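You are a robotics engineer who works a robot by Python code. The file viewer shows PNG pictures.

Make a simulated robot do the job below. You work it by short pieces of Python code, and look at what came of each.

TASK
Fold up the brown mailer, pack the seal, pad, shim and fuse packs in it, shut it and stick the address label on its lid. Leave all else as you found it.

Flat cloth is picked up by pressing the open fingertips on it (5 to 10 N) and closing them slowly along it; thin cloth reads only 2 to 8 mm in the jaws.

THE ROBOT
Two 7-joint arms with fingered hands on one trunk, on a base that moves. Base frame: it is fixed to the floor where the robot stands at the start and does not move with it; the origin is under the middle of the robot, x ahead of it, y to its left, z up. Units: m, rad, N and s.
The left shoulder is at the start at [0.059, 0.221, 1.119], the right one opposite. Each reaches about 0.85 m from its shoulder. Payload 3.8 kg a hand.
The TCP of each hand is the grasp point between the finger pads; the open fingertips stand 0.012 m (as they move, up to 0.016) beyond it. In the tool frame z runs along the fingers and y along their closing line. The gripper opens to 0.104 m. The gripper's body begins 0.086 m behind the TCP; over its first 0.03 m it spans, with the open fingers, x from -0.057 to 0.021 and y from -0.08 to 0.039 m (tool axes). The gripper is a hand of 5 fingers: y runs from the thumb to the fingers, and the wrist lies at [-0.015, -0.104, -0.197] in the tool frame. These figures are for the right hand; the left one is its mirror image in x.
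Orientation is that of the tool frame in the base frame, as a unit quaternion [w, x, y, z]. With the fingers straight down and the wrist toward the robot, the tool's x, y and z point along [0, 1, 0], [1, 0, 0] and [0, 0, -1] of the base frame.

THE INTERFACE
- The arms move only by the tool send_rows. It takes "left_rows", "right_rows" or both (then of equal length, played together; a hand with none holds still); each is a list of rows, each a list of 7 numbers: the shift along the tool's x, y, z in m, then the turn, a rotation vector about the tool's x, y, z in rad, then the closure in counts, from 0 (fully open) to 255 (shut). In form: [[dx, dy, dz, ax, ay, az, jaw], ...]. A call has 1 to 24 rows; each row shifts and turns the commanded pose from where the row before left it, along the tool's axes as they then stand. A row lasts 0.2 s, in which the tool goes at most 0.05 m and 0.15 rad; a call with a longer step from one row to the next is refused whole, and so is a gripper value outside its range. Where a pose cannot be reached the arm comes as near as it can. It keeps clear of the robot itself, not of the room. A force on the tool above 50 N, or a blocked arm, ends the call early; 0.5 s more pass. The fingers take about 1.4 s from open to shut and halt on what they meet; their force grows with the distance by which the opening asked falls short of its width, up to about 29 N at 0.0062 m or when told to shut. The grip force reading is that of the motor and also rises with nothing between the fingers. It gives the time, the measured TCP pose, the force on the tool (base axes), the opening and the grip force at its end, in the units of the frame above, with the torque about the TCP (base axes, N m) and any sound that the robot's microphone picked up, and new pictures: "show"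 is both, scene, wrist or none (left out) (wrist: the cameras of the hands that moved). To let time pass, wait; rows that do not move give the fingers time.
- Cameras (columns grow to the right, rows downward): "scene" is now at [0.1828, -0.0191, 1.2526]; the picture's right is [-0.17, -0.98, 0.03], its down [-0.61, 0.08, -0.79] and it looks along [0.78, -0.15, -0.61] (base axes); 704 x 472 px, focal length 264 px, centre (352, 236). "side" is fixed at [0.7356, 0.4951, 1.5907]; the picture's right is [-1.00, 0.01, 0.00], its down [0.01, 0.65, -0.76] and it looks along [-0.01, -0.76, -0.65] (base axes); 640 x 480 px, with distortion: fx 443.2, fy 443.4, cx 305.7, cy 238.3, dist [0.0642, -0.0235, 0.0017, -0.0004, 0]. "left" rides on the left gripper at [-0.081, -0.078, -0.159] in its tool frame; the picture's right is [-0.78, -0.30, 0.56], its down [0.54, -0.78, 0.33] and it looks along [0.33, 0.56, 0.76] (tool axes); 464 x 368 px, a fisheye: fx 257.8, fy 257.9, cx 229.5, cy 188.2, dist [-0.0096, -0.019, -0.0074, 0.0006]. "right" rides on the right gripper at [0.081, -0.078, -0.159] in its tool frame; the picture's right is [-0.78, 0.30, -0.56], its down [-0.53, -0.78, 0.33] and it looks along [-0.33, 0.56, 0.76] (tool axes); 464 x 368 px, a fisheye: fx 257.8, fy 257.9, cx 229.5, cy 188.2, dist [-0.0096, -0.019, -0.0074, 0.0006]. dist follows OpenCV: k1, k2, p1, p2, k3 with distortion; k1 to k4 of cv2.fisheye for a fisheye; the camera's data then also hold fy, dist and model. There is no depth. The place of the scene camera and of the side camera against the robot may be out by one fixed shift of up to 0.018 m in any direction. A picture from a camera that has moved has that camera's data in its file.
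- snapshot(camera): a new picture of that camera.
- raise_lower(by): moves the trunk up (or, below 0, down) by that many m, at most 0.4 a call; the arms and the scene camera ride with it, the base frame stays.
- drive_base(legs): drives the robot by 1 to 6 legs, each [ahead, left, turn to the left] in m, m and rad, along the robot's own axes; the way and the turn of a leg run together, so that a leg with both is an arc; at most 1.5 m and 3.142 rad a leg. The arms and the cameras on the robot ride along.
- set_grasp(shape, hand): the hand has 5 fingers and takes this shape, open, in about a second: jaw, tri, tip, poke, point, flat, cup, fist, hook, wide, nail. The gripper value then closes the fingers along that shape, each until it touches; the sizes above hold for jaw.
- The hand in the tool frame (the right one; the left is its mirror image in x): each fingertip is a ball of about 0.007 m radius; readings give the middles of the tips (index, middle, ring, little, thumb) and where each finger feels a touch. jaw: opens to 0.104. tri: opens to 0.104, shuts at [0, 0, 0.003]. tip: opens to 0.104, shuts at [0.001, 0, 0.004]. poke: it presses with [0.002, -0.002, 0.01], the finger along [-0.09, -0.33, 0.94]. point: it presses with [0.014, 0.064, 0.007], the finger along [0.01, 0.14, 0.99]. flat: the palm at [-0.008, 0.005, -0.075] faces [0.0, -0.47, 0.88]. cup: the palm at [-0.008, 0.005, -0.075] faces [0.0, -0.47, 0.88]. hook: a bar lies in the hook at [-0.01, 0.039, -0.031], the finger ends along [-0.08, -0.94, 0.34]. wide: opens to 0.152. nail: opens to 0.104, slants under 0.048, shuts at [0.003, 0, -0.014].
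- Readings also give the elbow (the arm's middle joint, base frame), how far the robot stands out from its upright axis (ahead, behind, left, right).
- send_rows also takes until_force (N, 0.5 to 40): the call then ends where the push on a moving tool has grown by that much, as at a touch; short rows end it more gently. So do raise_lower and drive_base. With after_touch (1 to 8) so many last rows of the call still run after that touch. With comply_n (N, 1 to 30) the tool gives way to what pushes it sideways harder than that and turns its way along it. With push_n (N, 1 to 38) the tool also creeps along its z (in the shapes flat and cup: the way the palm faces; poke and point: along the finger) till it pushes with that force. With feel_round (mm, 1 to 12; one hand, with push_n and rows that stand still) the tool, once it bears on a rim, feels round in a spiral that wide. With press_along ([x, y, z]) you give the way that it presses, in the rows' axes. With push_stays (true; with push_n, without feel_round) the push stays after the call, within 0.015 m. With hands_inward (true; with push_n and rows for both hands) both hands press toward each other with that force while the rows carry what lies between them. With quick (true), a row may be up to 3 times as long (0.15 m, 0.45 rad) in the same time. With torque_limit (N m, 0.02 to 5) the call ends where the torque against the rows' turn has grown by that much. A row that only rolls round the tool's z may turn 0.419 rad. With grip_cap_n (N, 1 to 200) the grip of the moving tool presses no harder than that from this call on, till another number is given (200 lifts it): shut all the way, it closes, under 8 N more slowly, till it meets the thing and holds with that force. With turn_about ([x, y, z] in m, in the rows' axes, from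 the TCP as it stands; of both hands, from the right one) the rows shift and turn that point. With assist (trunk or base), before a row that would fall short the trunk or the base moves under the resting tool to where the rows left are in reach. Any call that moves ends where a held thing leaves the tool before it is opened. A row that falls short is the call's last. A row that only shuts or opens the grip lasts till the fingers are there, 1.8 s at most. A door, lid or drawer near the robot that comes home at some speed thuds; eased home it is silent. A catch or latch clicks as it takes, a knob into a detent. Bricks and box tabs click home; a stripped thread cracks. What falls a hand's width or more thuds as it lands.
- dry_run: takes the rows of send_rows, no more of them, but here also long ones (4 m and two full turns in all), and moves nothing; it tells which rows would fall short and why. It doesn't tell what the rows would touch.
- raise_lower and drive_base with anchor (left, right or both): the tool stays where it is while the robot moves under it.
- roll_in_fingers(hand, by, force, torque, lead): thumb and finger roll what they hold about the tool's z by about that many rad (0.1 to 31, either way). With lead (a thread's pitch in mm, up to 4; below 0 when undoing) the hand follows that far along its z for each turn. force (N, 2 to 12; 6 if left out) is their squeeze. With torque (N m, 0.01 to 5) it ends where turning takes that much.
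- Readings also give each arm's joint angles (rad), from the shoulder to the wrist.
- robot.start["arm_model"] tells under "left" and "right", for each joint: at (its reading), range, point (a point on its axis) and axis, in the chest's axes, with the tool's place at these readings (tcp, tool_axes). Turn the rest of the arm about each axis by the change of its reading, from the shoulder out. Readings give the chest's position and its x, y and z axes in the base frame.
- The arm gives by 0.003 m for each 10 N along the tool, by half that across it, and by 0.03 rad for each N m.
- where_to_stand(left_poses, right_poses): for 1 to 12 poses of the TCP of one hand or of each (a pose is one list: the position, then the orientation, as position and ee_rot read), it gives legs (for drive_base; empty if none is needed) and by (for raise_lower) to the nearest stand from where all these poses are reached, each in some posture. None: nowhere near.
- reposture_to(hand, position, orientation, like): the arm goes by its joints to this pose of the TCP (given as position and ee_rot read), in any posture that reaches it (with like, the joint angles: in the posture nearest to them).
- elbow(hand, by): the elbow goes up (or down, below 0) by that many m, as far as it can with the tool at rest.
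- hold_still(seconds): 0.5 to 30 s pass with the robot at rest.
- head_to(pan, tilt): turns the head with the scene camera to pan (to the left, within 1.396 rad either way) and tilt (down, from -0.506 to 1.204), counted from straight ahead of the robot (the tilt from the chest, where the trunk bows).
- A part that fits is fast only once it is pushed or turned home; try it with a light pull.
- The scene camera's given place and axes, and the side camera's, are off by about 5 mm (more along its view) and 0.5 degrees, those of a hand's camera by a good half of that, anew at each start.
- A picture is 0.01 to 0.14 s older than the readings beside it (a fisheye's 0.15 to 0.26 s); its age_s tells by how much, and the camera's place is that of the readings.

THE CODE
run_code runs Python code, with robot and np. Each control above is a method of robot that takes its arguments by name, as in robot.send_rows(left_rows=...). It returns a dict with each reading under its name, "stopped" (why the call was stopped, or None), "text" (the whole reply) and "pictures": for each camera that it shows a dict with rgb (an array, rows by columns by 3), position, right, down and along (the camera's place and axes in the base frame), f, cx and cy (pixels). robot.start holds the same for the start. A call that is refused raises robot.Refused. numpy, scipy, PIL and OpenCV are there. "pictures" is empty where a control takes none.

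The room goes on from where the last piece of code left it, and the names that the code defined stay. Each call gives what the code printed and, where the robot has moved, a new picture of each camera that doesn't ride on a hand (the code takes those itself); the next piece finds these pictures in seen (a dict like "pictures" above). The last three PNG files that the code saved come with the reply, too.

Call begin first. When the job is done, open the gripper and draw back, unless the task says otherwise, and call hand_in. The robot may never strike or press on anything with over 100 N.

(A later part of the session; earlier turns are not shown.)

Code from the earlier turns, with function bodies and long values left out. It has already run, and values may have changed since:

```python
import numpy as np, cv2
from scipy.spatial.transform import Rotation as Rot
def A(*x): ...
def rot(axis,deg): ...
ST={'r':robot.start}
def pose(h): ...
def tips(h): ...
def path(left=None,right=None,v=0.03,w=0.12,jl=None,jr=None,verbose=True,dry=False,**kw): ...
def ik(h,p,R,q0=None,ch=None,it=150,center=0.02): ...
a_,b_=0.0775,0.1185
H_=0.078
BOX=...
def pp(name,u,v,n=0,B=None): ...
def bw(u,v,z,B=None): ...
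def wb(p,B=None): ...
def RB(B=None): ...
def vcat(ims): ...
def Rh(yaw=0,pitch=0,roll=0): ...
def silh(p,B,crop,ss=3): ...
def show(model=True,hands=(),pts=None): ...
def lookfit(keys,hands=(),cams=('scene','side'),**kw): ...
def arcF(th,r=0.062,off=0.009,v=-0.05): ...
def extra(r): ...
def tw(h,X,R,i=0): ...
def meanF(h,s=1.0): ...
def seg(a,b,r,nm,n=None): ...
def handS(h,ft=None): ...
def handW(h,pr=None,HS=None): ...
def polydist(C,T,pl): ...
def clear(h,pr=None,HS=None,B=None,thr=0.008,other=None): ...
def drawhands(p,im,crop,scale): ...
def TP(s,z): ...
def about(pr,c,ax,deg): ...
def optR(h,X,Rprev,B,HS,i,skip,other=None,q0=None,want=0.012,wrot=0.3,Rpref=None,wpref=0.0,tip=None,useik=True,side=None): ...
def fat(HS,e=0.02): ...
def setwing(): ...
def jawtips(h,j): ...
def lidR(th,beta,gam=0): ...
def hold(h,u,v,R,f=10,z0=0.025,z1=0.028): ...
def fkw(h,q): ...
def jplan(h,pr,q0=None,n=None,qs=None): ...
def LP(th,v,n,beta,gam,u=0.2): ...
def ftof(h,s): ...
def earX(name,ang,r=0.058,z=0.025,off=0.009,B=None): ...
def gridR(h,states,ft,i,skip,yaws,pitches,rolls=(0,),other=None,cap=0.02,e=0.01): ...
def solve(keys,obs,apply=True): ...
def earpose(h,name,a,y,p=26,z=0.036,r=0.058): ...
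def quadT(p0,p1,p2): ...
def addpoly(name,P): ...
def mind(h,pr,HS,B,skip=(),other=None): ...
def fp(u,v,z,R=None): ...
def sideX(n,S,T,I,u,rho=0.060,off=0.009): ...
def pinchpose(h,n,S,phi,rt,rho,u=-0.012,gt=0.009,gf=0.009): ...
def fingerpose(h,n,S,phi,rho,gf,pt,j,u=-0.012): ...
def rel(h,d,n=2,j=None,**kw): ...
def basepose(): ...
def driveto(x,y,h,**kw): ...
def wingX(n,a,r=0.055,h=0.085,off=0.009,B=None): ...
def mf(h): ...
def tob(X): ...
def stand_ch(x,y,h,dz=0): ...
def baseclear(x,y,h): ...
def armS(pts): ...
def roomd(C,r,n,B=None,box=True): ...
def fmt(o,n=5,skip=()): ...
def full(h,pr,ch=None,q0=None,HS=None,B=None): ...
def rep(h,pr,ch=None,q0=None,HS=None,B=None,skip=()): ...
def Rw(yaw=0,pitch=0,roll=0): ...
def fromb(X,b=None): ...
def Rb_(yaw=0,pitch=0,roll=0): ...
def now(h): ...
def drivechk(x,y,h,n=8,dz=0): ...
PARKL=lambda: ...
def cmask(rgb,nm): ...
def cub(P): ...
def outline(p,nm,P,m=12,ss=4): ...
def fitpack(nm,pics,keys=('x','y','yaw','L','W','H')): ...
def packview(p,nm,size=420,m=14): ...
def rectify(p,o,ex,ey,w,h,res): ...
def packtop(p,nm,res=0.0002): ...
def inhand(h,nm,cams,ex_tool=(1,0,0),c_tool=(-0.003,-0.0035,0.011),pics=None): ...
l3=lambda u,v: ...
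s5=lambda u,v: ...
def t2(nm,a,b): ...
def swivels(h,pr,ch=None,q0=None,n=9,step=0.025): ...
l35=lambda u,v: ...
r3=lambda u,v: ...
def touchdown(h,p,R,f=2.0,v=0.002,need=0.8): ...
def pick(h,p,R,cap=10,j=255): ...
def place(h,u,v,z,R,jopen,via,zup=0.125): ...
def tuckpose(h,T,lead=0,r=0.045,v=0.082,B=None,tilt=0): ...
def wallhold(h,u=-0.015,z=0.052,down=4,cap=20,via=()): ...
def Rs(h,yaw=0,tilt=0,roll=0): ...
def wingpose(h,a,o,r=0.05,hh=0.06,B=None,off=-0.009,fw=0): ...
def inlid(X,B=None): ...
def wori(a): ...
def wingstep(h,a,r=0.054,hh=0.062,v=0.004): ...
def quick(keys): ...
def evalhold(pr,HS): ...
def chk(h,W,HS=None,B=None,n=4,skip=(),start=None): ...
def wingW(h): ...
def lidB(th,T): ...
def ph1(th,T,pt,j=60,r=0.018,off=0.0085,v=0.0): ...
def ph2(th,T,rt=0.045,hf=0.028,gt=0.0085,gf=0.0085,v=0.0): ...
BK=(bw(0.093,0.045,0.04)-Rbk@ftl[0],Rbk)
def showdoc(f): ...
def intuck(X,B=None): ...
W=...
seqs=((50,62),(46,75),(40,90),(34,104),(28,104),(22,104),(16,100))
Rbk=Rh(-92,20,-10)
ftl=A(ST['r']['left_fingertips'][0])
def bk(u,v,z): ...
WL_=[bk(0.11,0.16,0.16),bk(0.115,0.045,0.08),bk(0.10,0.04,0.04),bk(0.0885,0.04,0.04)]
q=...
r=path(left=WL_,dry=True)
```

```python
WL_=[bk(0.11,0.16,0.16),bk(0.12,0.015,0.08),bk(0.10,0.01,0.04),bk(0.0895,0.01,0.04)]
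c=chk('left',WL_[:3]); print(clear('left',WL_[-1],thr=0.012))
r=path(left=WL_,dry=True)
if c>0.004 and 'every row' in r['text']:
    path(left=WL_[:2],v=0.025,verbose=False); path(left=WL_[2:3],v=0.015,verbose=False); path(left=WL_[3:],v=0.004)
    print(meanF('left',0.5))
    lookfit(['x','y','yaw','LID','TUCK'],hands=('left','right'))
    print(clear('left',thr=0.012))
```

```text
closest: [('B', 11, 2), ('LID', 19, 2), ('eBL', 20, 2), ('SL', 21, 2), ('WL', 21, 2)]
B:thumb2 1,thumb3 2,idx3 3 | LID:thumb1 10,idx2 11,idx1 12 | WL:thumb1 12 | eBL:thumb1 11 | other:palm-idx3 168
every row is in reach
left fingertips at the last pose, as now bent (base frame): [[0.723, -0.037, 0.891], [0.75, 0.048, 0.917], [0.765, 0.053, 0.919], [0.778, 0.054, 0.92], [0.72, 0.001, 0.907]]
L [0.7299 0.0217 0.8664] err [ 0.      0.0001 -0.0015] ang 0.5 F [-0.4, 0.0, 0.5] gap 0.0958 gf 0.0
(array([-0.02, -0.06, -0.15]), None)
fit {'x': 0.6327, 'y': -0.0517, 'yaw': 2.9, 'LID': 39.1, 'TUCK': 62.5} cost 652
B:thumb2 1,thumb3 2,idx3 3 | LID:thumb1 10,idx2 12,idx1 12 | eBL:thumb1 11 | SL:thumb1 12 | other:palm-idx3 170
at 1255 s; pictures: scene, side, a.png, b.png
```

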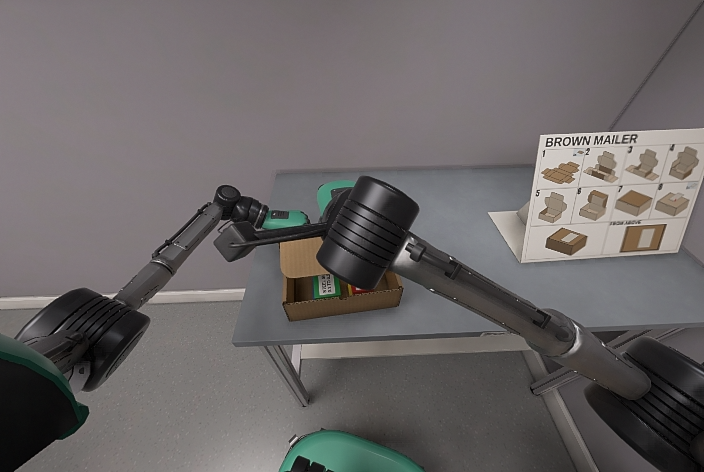

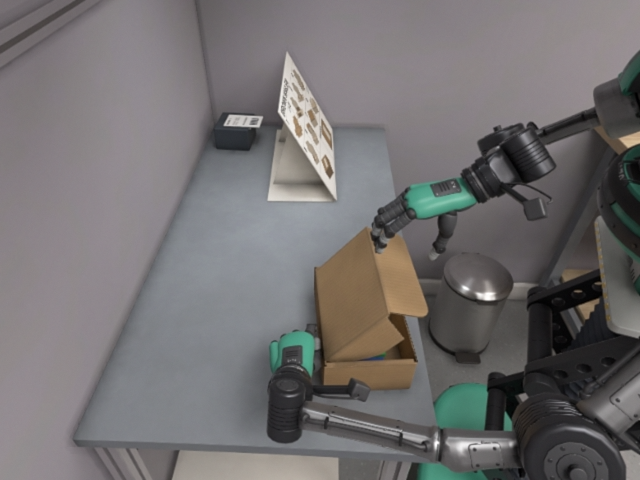

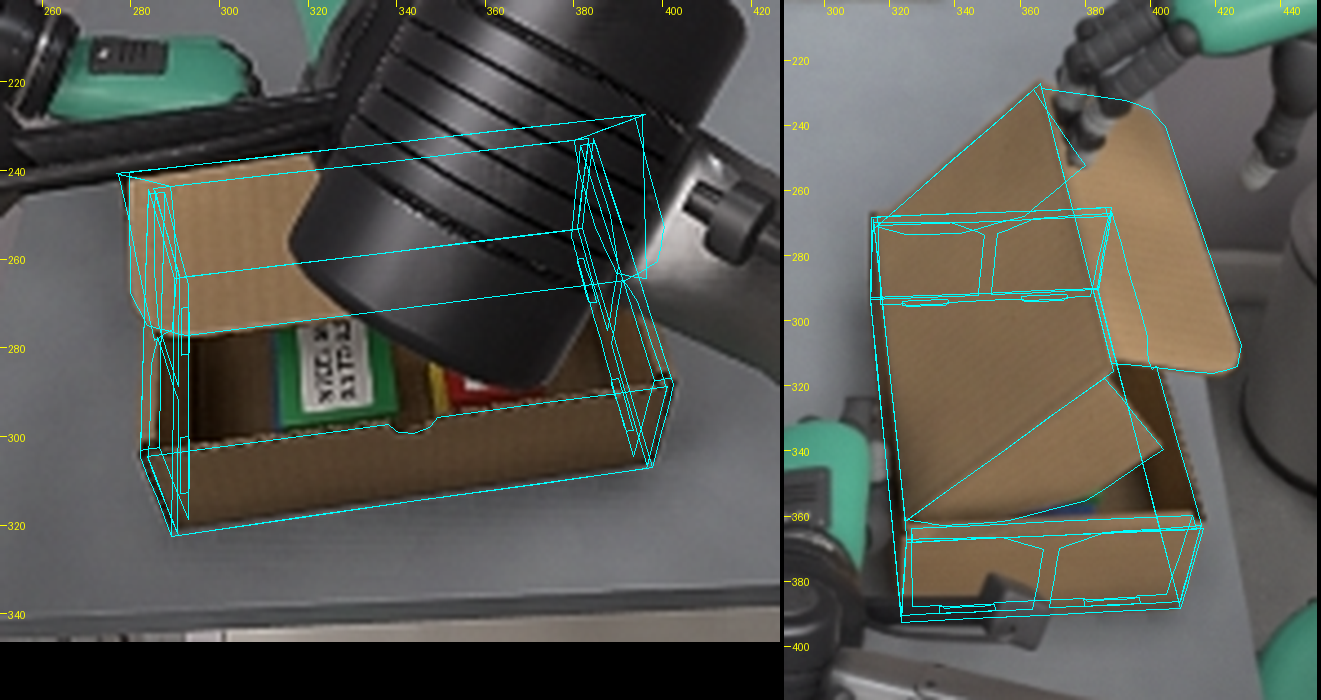

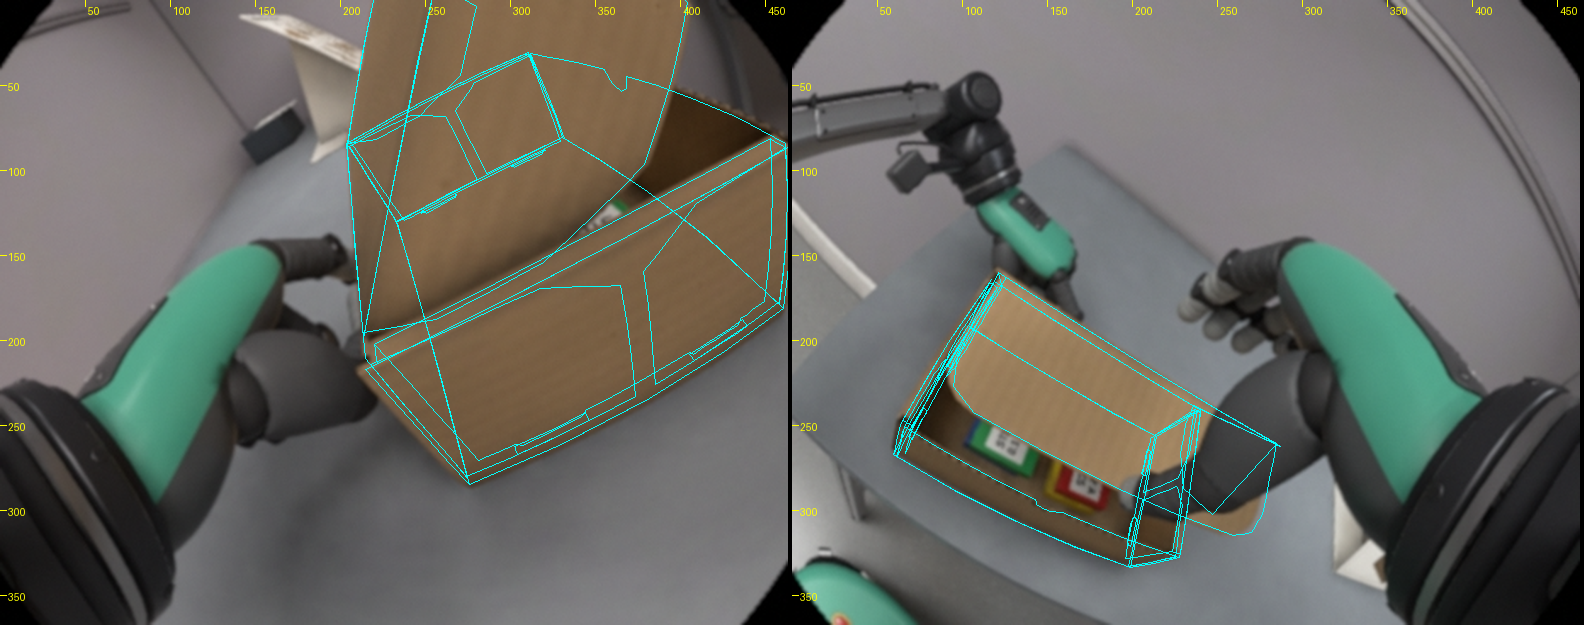

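```python
V2=0.03
w0=ph2(50.4,62.5,gt=0.02,gf=0.02,v=V2); w1=ph2(50.4,62.5,gt=0.0085,gf=0.013,v=V2)
print(w0[3],w0[0][2],w1[3],w1[0][2])
c=chk('right',[w0[0]],HS=w0[2])
W=[w0[0],w1[0]]+[ph2(th,T,gf=0.013,v=V2)[0] for th,T in ((48,70),(46,78))]
r=path(right=W,dry=True)
def stepR(w,v=0.004,ww=0.05):
    r=path(right=[w],v=v,w=ww,verbose=False); heard=[l for l in r['text'].split('\n') if 'heard' in l]
    m,t=meanF('right',0.5); ml=A(ST['r']['left_mean force'])
    print(wb(pose('right')[0]),'FR',(m@RB()).round(1),'FL',(ml@RB()).round(1),'touch',[i for i,x in enumerate(t or []) if x],'gap',ST['r']['right_finger_gap'],r['stopped'],heard); return m
if c>0.004 and 'every row' in r['text']:
    stepR(W[0],0.015,0.1)
    for w in W[1:]:
        if np.linalg.norm(stepR(w))>8: break
    BOX['LID']=180-BOX['B']-45; BOX['TUCK']=77
    lookfit(['x','y','yaw','LID','TUCK'],hands=('left','right'))
    print(intuck(tips('right')[4]),inlid(tips('right')[0]),inlid(tips('right')[1]))
```

```text
-13.096354016538777 87.34363251644874 -9.380367138268182 109.51928150210229
closest: [('LID', 8, 0), ('TUCK', 10, 0), ('WL', 63, 0), ('WR', 82, 0), ('other', 101, 0)]
every row is in reach
right fingertips at the last pose, as now bent (base frame): [[0.643, -0.014, 1.026], [0.644, -0.031, 1.027], [0.646, -0.048, 1.029], [0.645, -0.063, 1.045], [0.549, -0.025, 1.019]]
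[-0.026   0.0296  0.1969] FR [0.2 0.1 0.2] FL [ 0.  -0.1 -0.1] touch [] gap 0.0686 None []
[-0.0276  0.0303  0.1921] FR [-0.2 -0.2  0.2] FL [-0.2  0.1  0.2] touch [] gap 0.058 None []
[-0.0311  0.0304  0.1811] FR [-0.4 -0.6  0.8] FL [-0.1 -0.   0.4] touch [4] gap 0.0586 None []
[-0.0341  0.0304  0.1753] FR [-1.   0.6  1.2] FL [-0.1  0.3 -0.2] touch [4] gap 0.058 None []
fit {'x': 0.6323, 'y': -0.0524, 'yaw': 2.6, 'LID': 43.3, 'TUCK': 72.8} cost 501
[ 0.0467  0.031  -0.0022] [ 0.1209  0.0375 -0.0109] [ 0.1202  0.0208 -0.0107]
at 1261 s; pictures: scene, side, a.png, b.png
```

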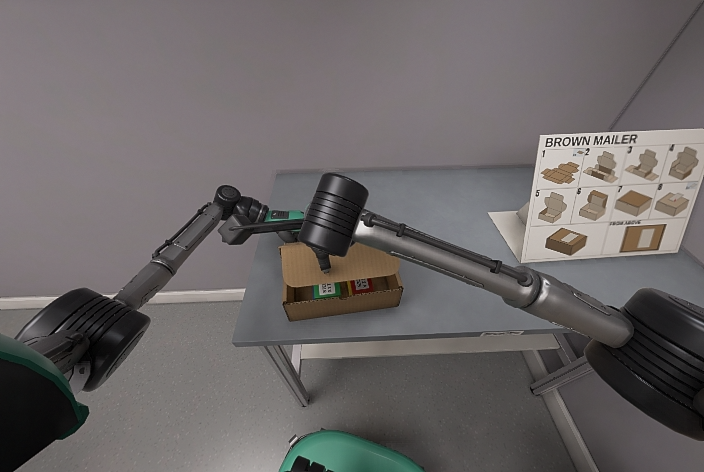

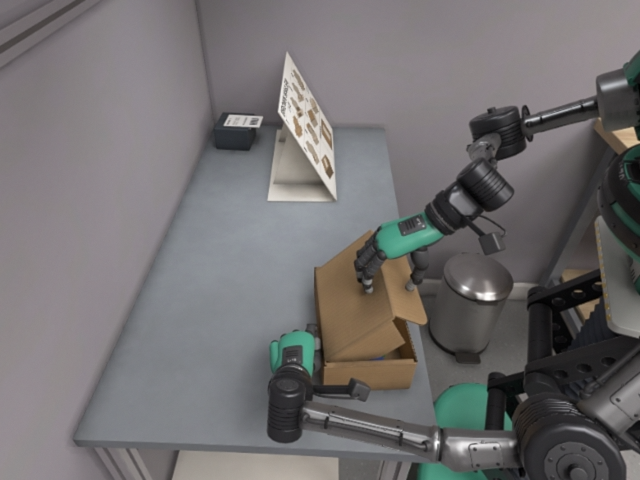

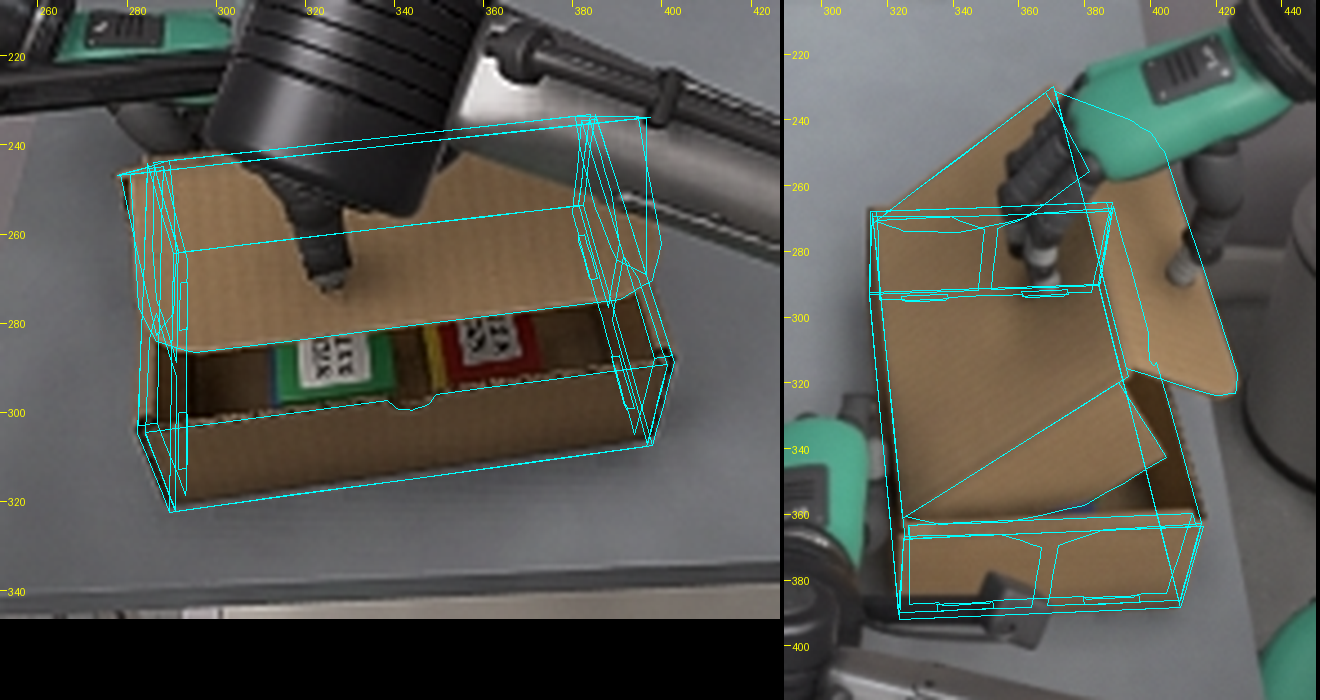

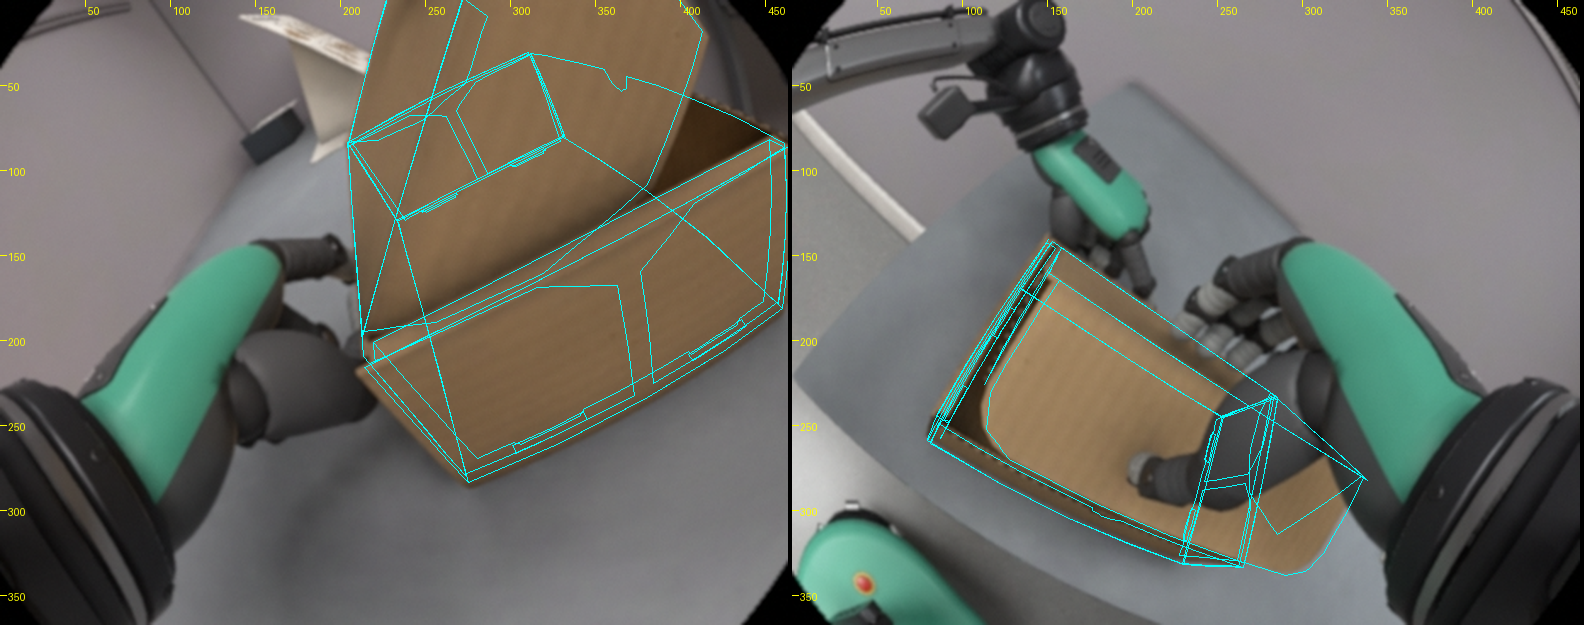

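```python
W=[ph2(th,T,gf=0.013,v=V2)[0] for th,T in ((44,87),(42,96),(40,105))]
print([w[2] for w in W])
r=path(right=W,dry=True)
if 'every row' in r['text']:
    for w in W:
        if np.linalg.norm(stepR(w))>8: break
    BOX['LID']=180-BOX['B']-40; BOX['TUCK']=100
    lookfit(['x','y','yaw','LID','TUCK'],hands=('left','right'))
    print(intuck(tips('right')[4]),inlid(tips('right')[0]),inlid(tips('right')[1]),'tip',wb(pp('TUCK',a_+H_+0.222,0,0)))
```

```text
[122.5055260184507, 129.17223082794698, 136.78665029500556]
every row is in reach
right fingertips at the last pose, as now bent (base frame): [[0.625, -0.016, 1.018], [0.626, -0.033, 1.018], [0.626, -0.049, 1.022], [0.622, -0.066, 1.035], [0.562, -0.025, 0.986]]
[-0.0367  0.0299  0.1681] FR [-0.4  0.4  0.6] FL [ 0.5 -0.2  0. ] touch [4] gap 0.0571 None []
[-0.0359  0.0306  0.1616] FR [-1.1 -0.   1.1] FL [1.5 0.4 0.2] touch [4] gap 0.0547 None []
[-0.0394  0.03    0.1545] FR [-2.  -0.1  1.8] FL [2.4 0.1 0.2] touch [4] gap 0.0515 None []
fit {'x': 0.6351, 'y': -0.053, 'yaw': 3.3, 'LID': 56.1, 'TUCK': 89.3} cost 295
[ 0.0361  0.0309 -0.0054] [ 0.1214  0.0367 -0.0222] [ 0.1214  0.02   -0.0225] tip [-0.0888 -0.      0.1024]
at 1265 s; pictures: scene, side, a.png, b.png
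```

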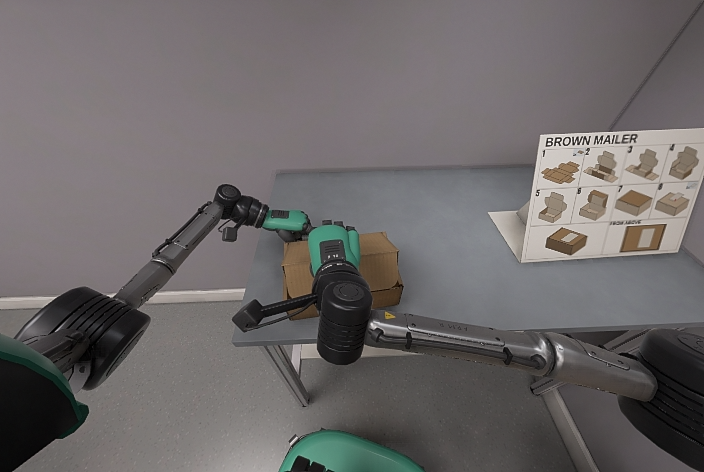

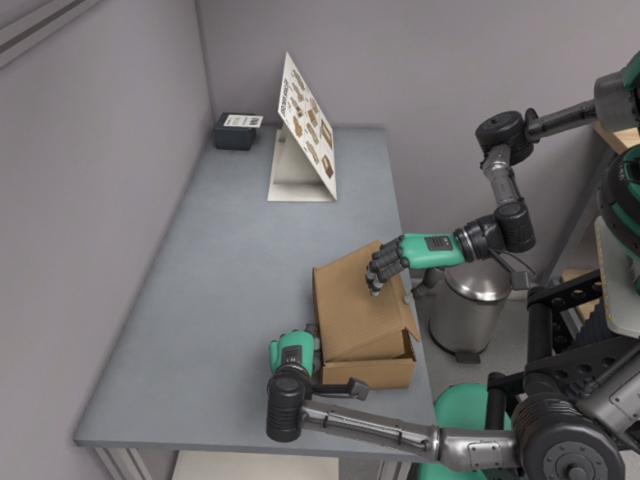

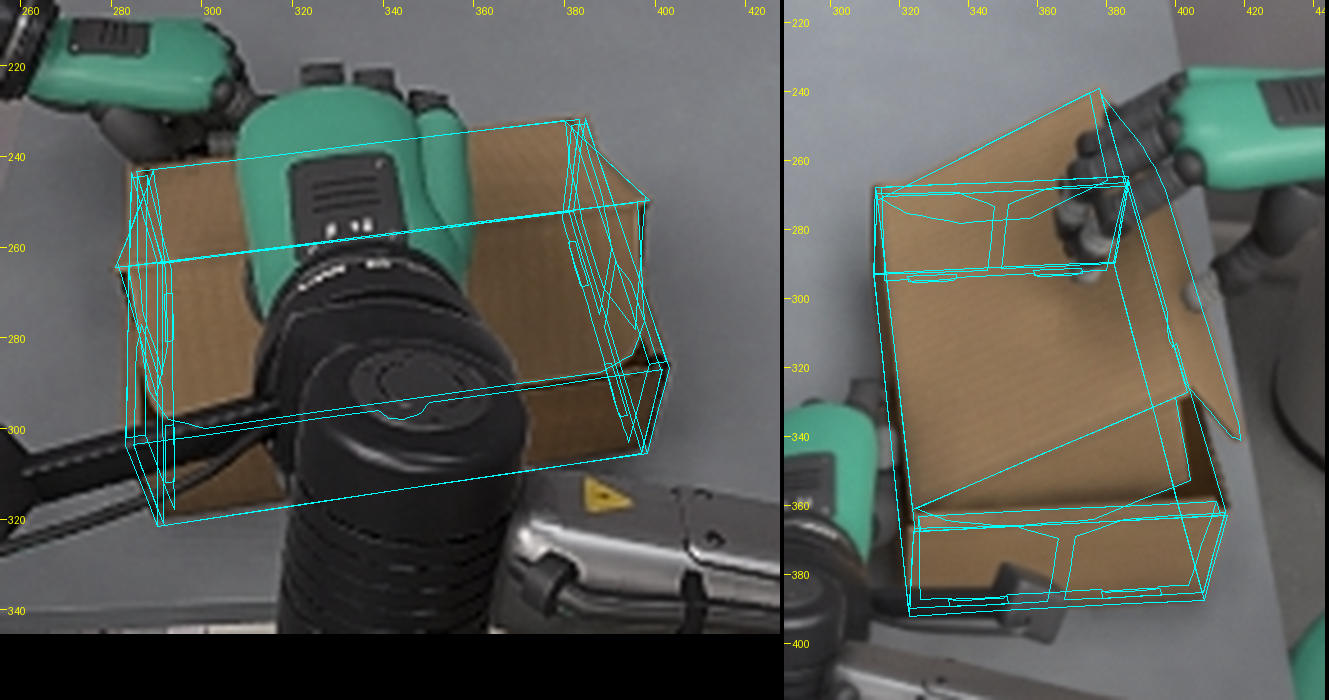

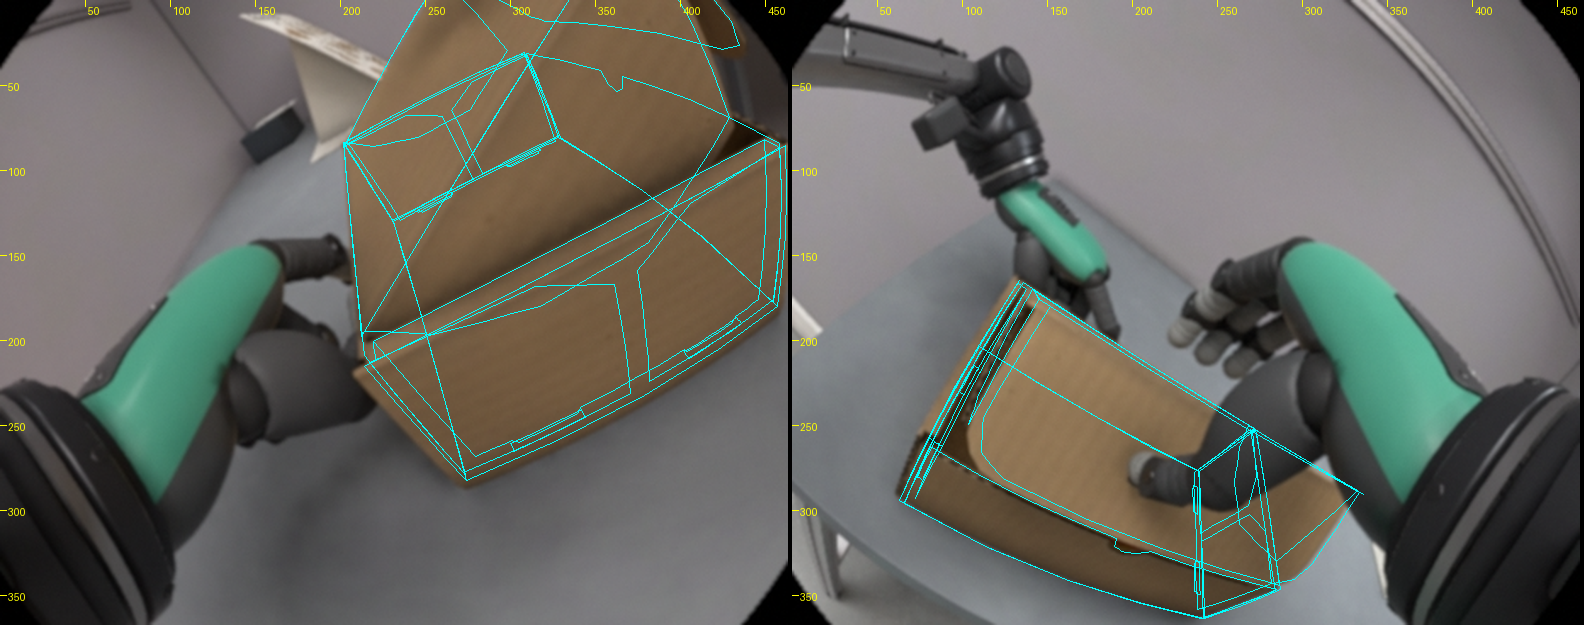

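```python
p,R=pose('right')
for d in ((0.006,0,0.0015),(0.012,0,0.003)):
    if np.linalg.norm(stepR((p+RB()@A(d),R),v=0.003))>9: break
BOX['TUCK']=101
lookfit(['x','y','yaw','LID','TUCK'],hands=('left','right'))
print(intuck(tips('right')[4]),inlid(tips('right')[0]),inlid(tips('right')[1]),'tip',wb(pp('TUCK',a_+H_+0.222,0,0)))
```

```text
[-0.0364  0.0312  0.1566] FR [-4.  -0.3  2.4] FL [2.9 0.  0.4] touch [4] gap 0.0483 None []
[-0.0299  0.0311  0.1587] FR [-4.4 -0.6  2.8] FL [ 4.7 -0.2 -1. ] touch [4] gap 0.0486 None []
fit {'x': 0.6368, 'y': -0.0534, 'yaw': 3.6, 'LID': 51.9, 'TUCK': 104.2} cost 250
[ 0.0345  0.0326 -0.0025] [ 0.117   0.037  -0.0229] [ 0.1171  0.0203 -0.0231] tip [-0.0706 -0.      0.1049]
at 1269 s; pictures: scene, side, a.png, b.png
```

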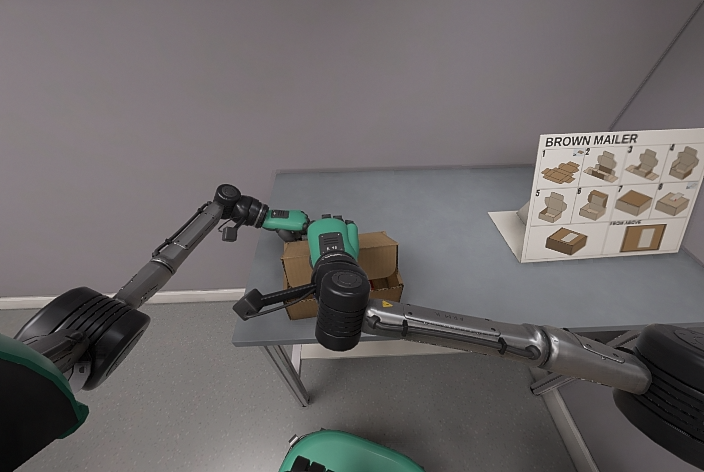

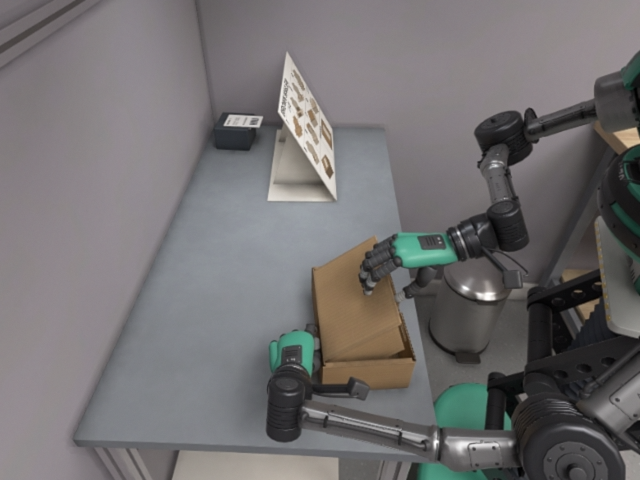

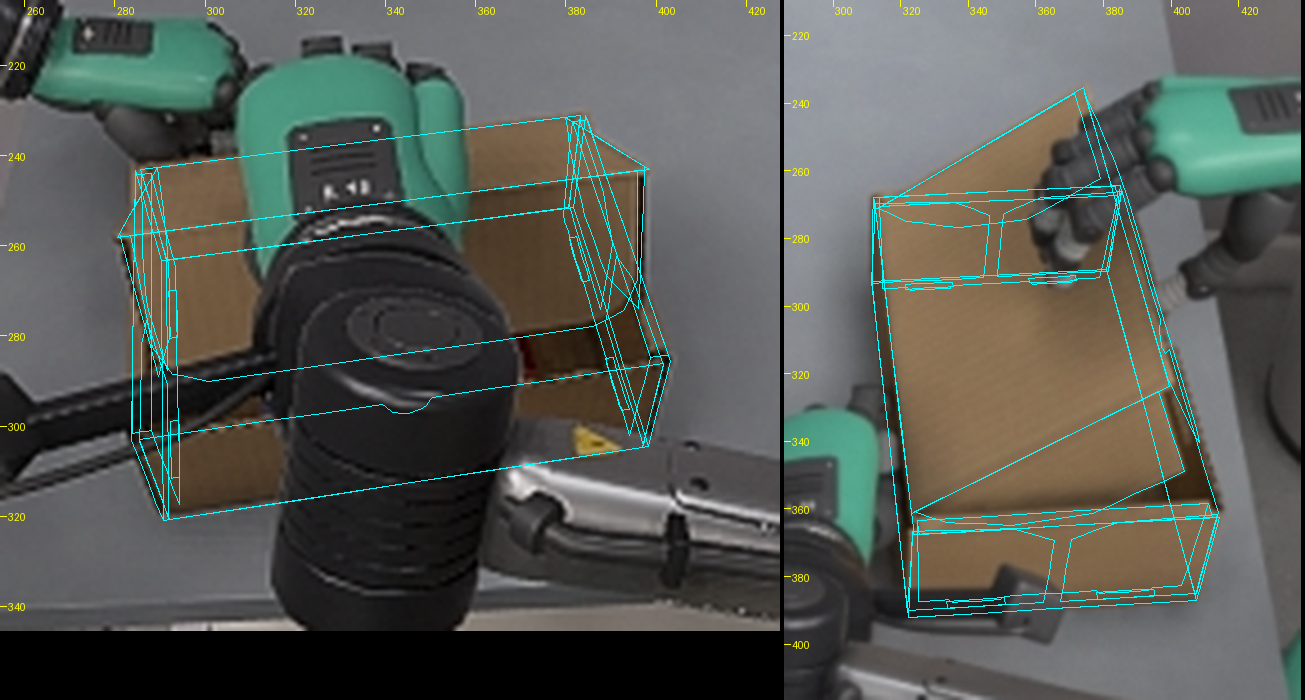

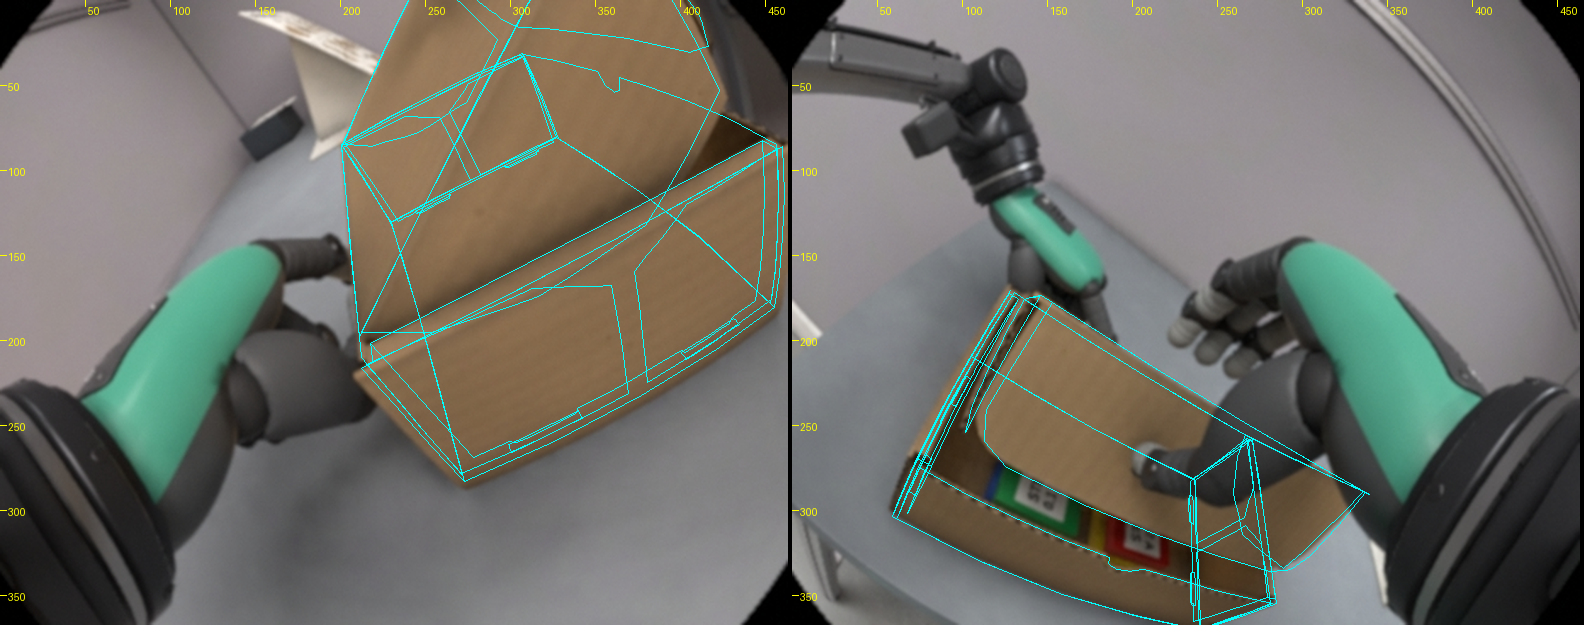

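```python
def swing(pr,deg,du=0.0,dz=0.0):
    Hh=pp('LID',a_+H_,0,0); Rr=rot(RB()[:,1],-deg)
    return (Hh+Rr@(pr[0]-Hh)+RB()@A(du,0,dz),Rr@pr[1])
pr0=pose('right')
print(wb(swing(pr0,7)[0]))
for dg,du in ((3.5,0.0025),(7,0.003)):
    if np.linalg.norm(stepR(swing(pr0,dg,du),v=0.003))>10: break
BOX['LID']+=7
lookfit(['x','y','yaw','LID','TUCK'],hands=('left','right'))
print(intuck(tips('right')[4]),inlid(tips('right')[0]),inlid(tips('right')[1]),'tip',wb(pp('TUCK',a_+H_+0.222,0,0)))
```

```text
[-0.0402  0.0317  0.1449]
[-0.0339  0.0319  0.1519] FR [-4.3 -1.1  3.1] FL [ 3.7  0.8 -0.8] touch [4] gap 0.0484 None []
[-0.0368  0.031   0.145 ] FR [-3.9 -0.7  2.5] FL [ 4.5  0.4 -0.5] touch [4] gap 0.0487 None []
fit {'x': 0.6359, 'y': -0.0531, 'yaw': 3.7, 'LID': 57.7, 'TUCK': 101.7} cost 294
[0.0373 0.0318 0.003 ] [ 0.1138  0.036  -0.0229] [ 0.1141  0.0193 -0.0231] tip [-0.0754  0.      0.0909]
at 1272 s; pictures: scene, side, a.png, b.png
```

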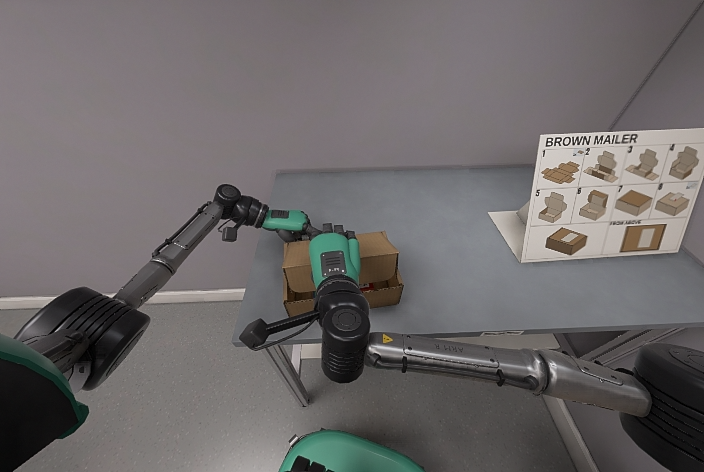

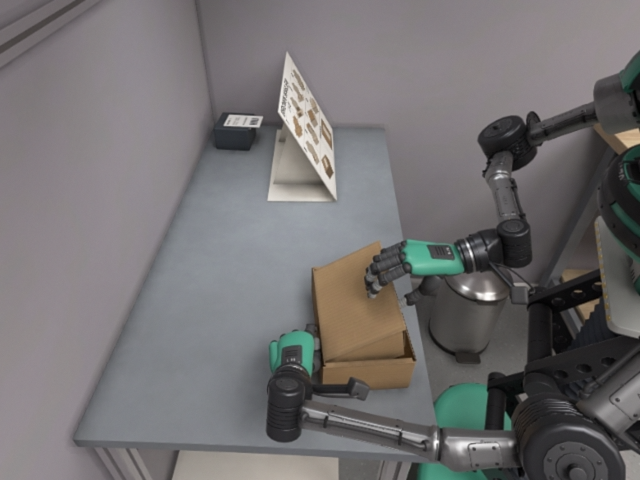

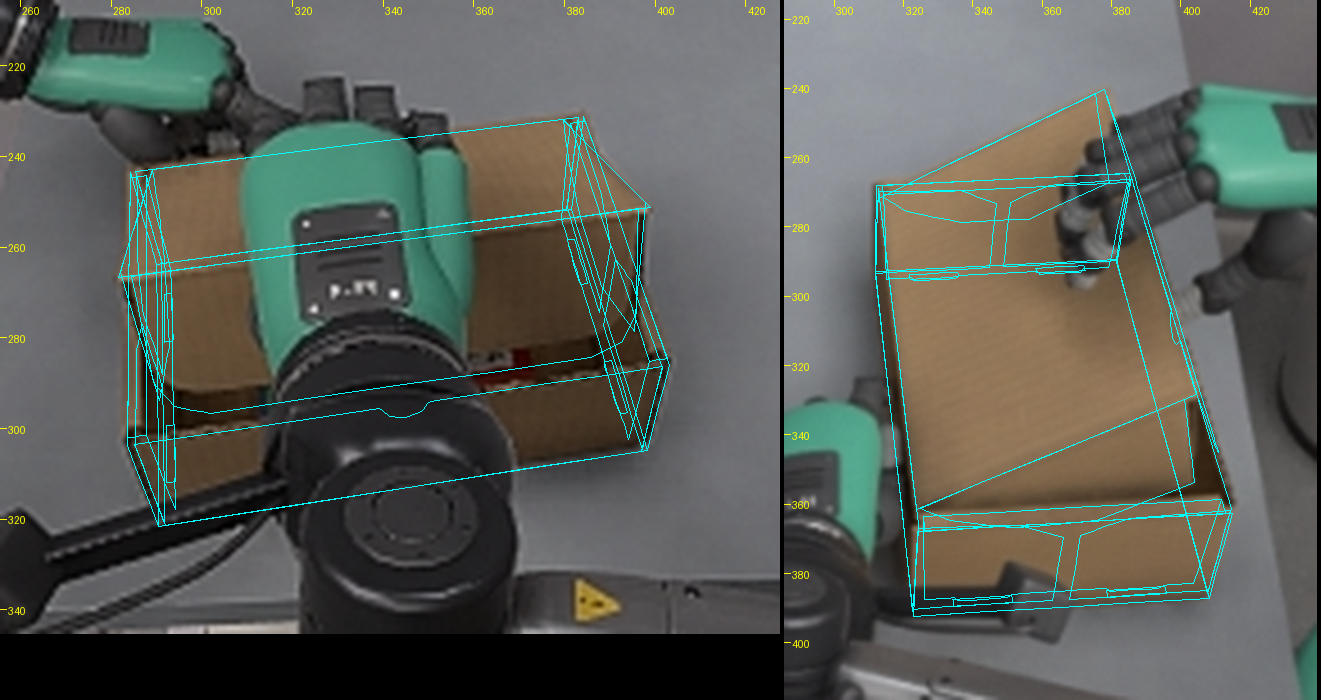

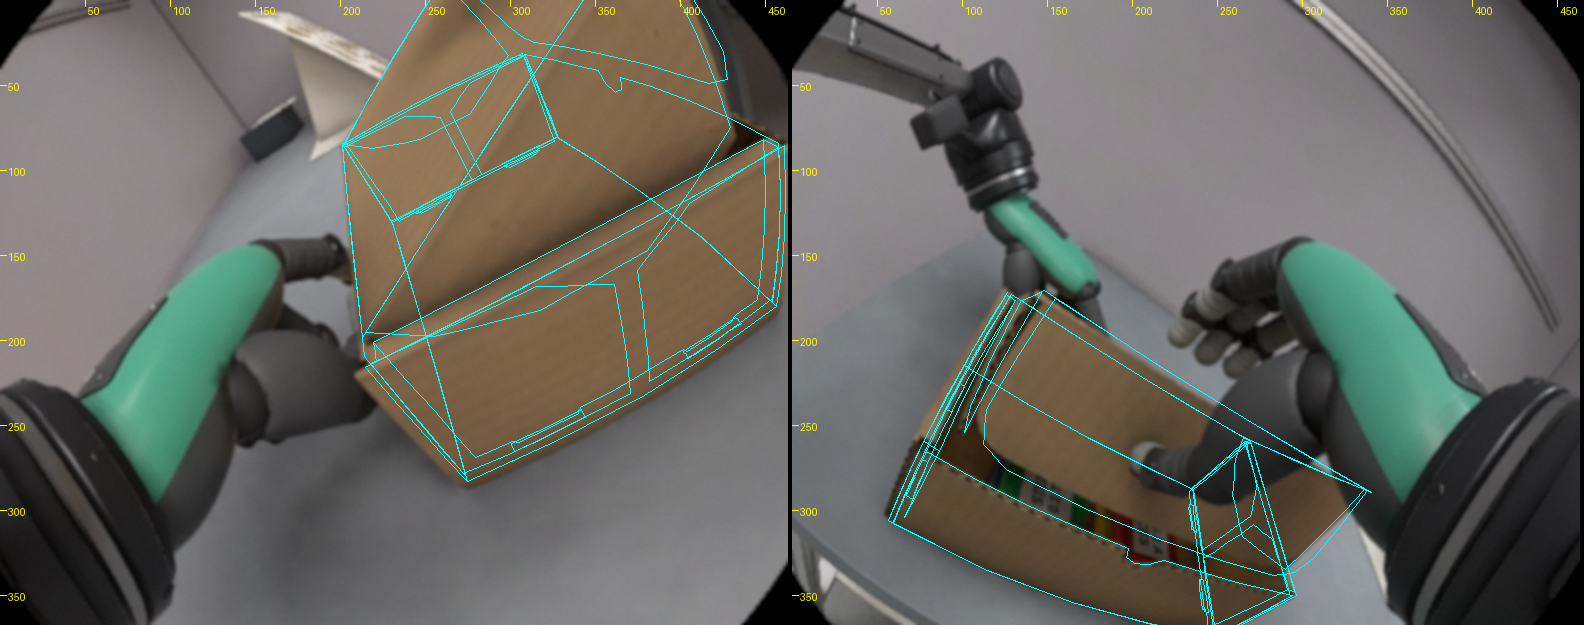

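```python
BOX['TUCK']=110
pr0=pose('right')
w=swing(pr0,9); print(clear('right',w,B=dict(BOX,LID=BOX['LID']+9),thr=0.015))
r=path(right=[w],dry=True)
if 'every row' in r['text']:
  for dg,du in ((4.5,0.0005),(9,0.0)):
    if np.linalg.norm(stepR(swing(pr0,dg,du),v=0.003))>10: break
BOX['LID']+=9
lookfit(['x','y','yaw','LID'],hands=('left','right'))
print(intuck(tips('right')[4]),inlid(tips('right')[0]),inlid(tips('right')[1]),'tip',wb(pp('TUCK',a_+H_+0.222,0,0)))
```

```text
LID:idx3 13,mid3 14 | TUCK:thumb3 -7,thumb2 11 | other:idx3-palm 112
every row is in reach
right fingertips at the last pose, as now bent (base frame): [[0.615, -0.018, 0.995], [0.616, -0.035, 0.995], [0.614, -0.051, 0.997], [0.607, -0.067, 1.009], [0.569, -0.026, 0.951]]
[-0.041   0.0309  0.1349] FR [-3.7 -0.3  1.9] FL [3.3 0.5 0.4] touch [4] gap 0.0477 None []
[-0.0441  0.0313  0.1251] FR [-3.8  0.5  2.2] FL [ 3.8  0.  -0.1] touch [4] gap 0.0488 None []
fit {'x': 0.6361, 'y': -0.0535, 'yaw': 4.0, 'LID': 64.6} cost 459
[ 0.0425  0.0324 -0.0032] [ 0.1134  0.0372 -0.0177] [ 0.1137  0.0205 -0.0179] tip [-0.0654 -0.      0.0709]
at 1276 s; pictures: scene, side, a.png, b.png
```

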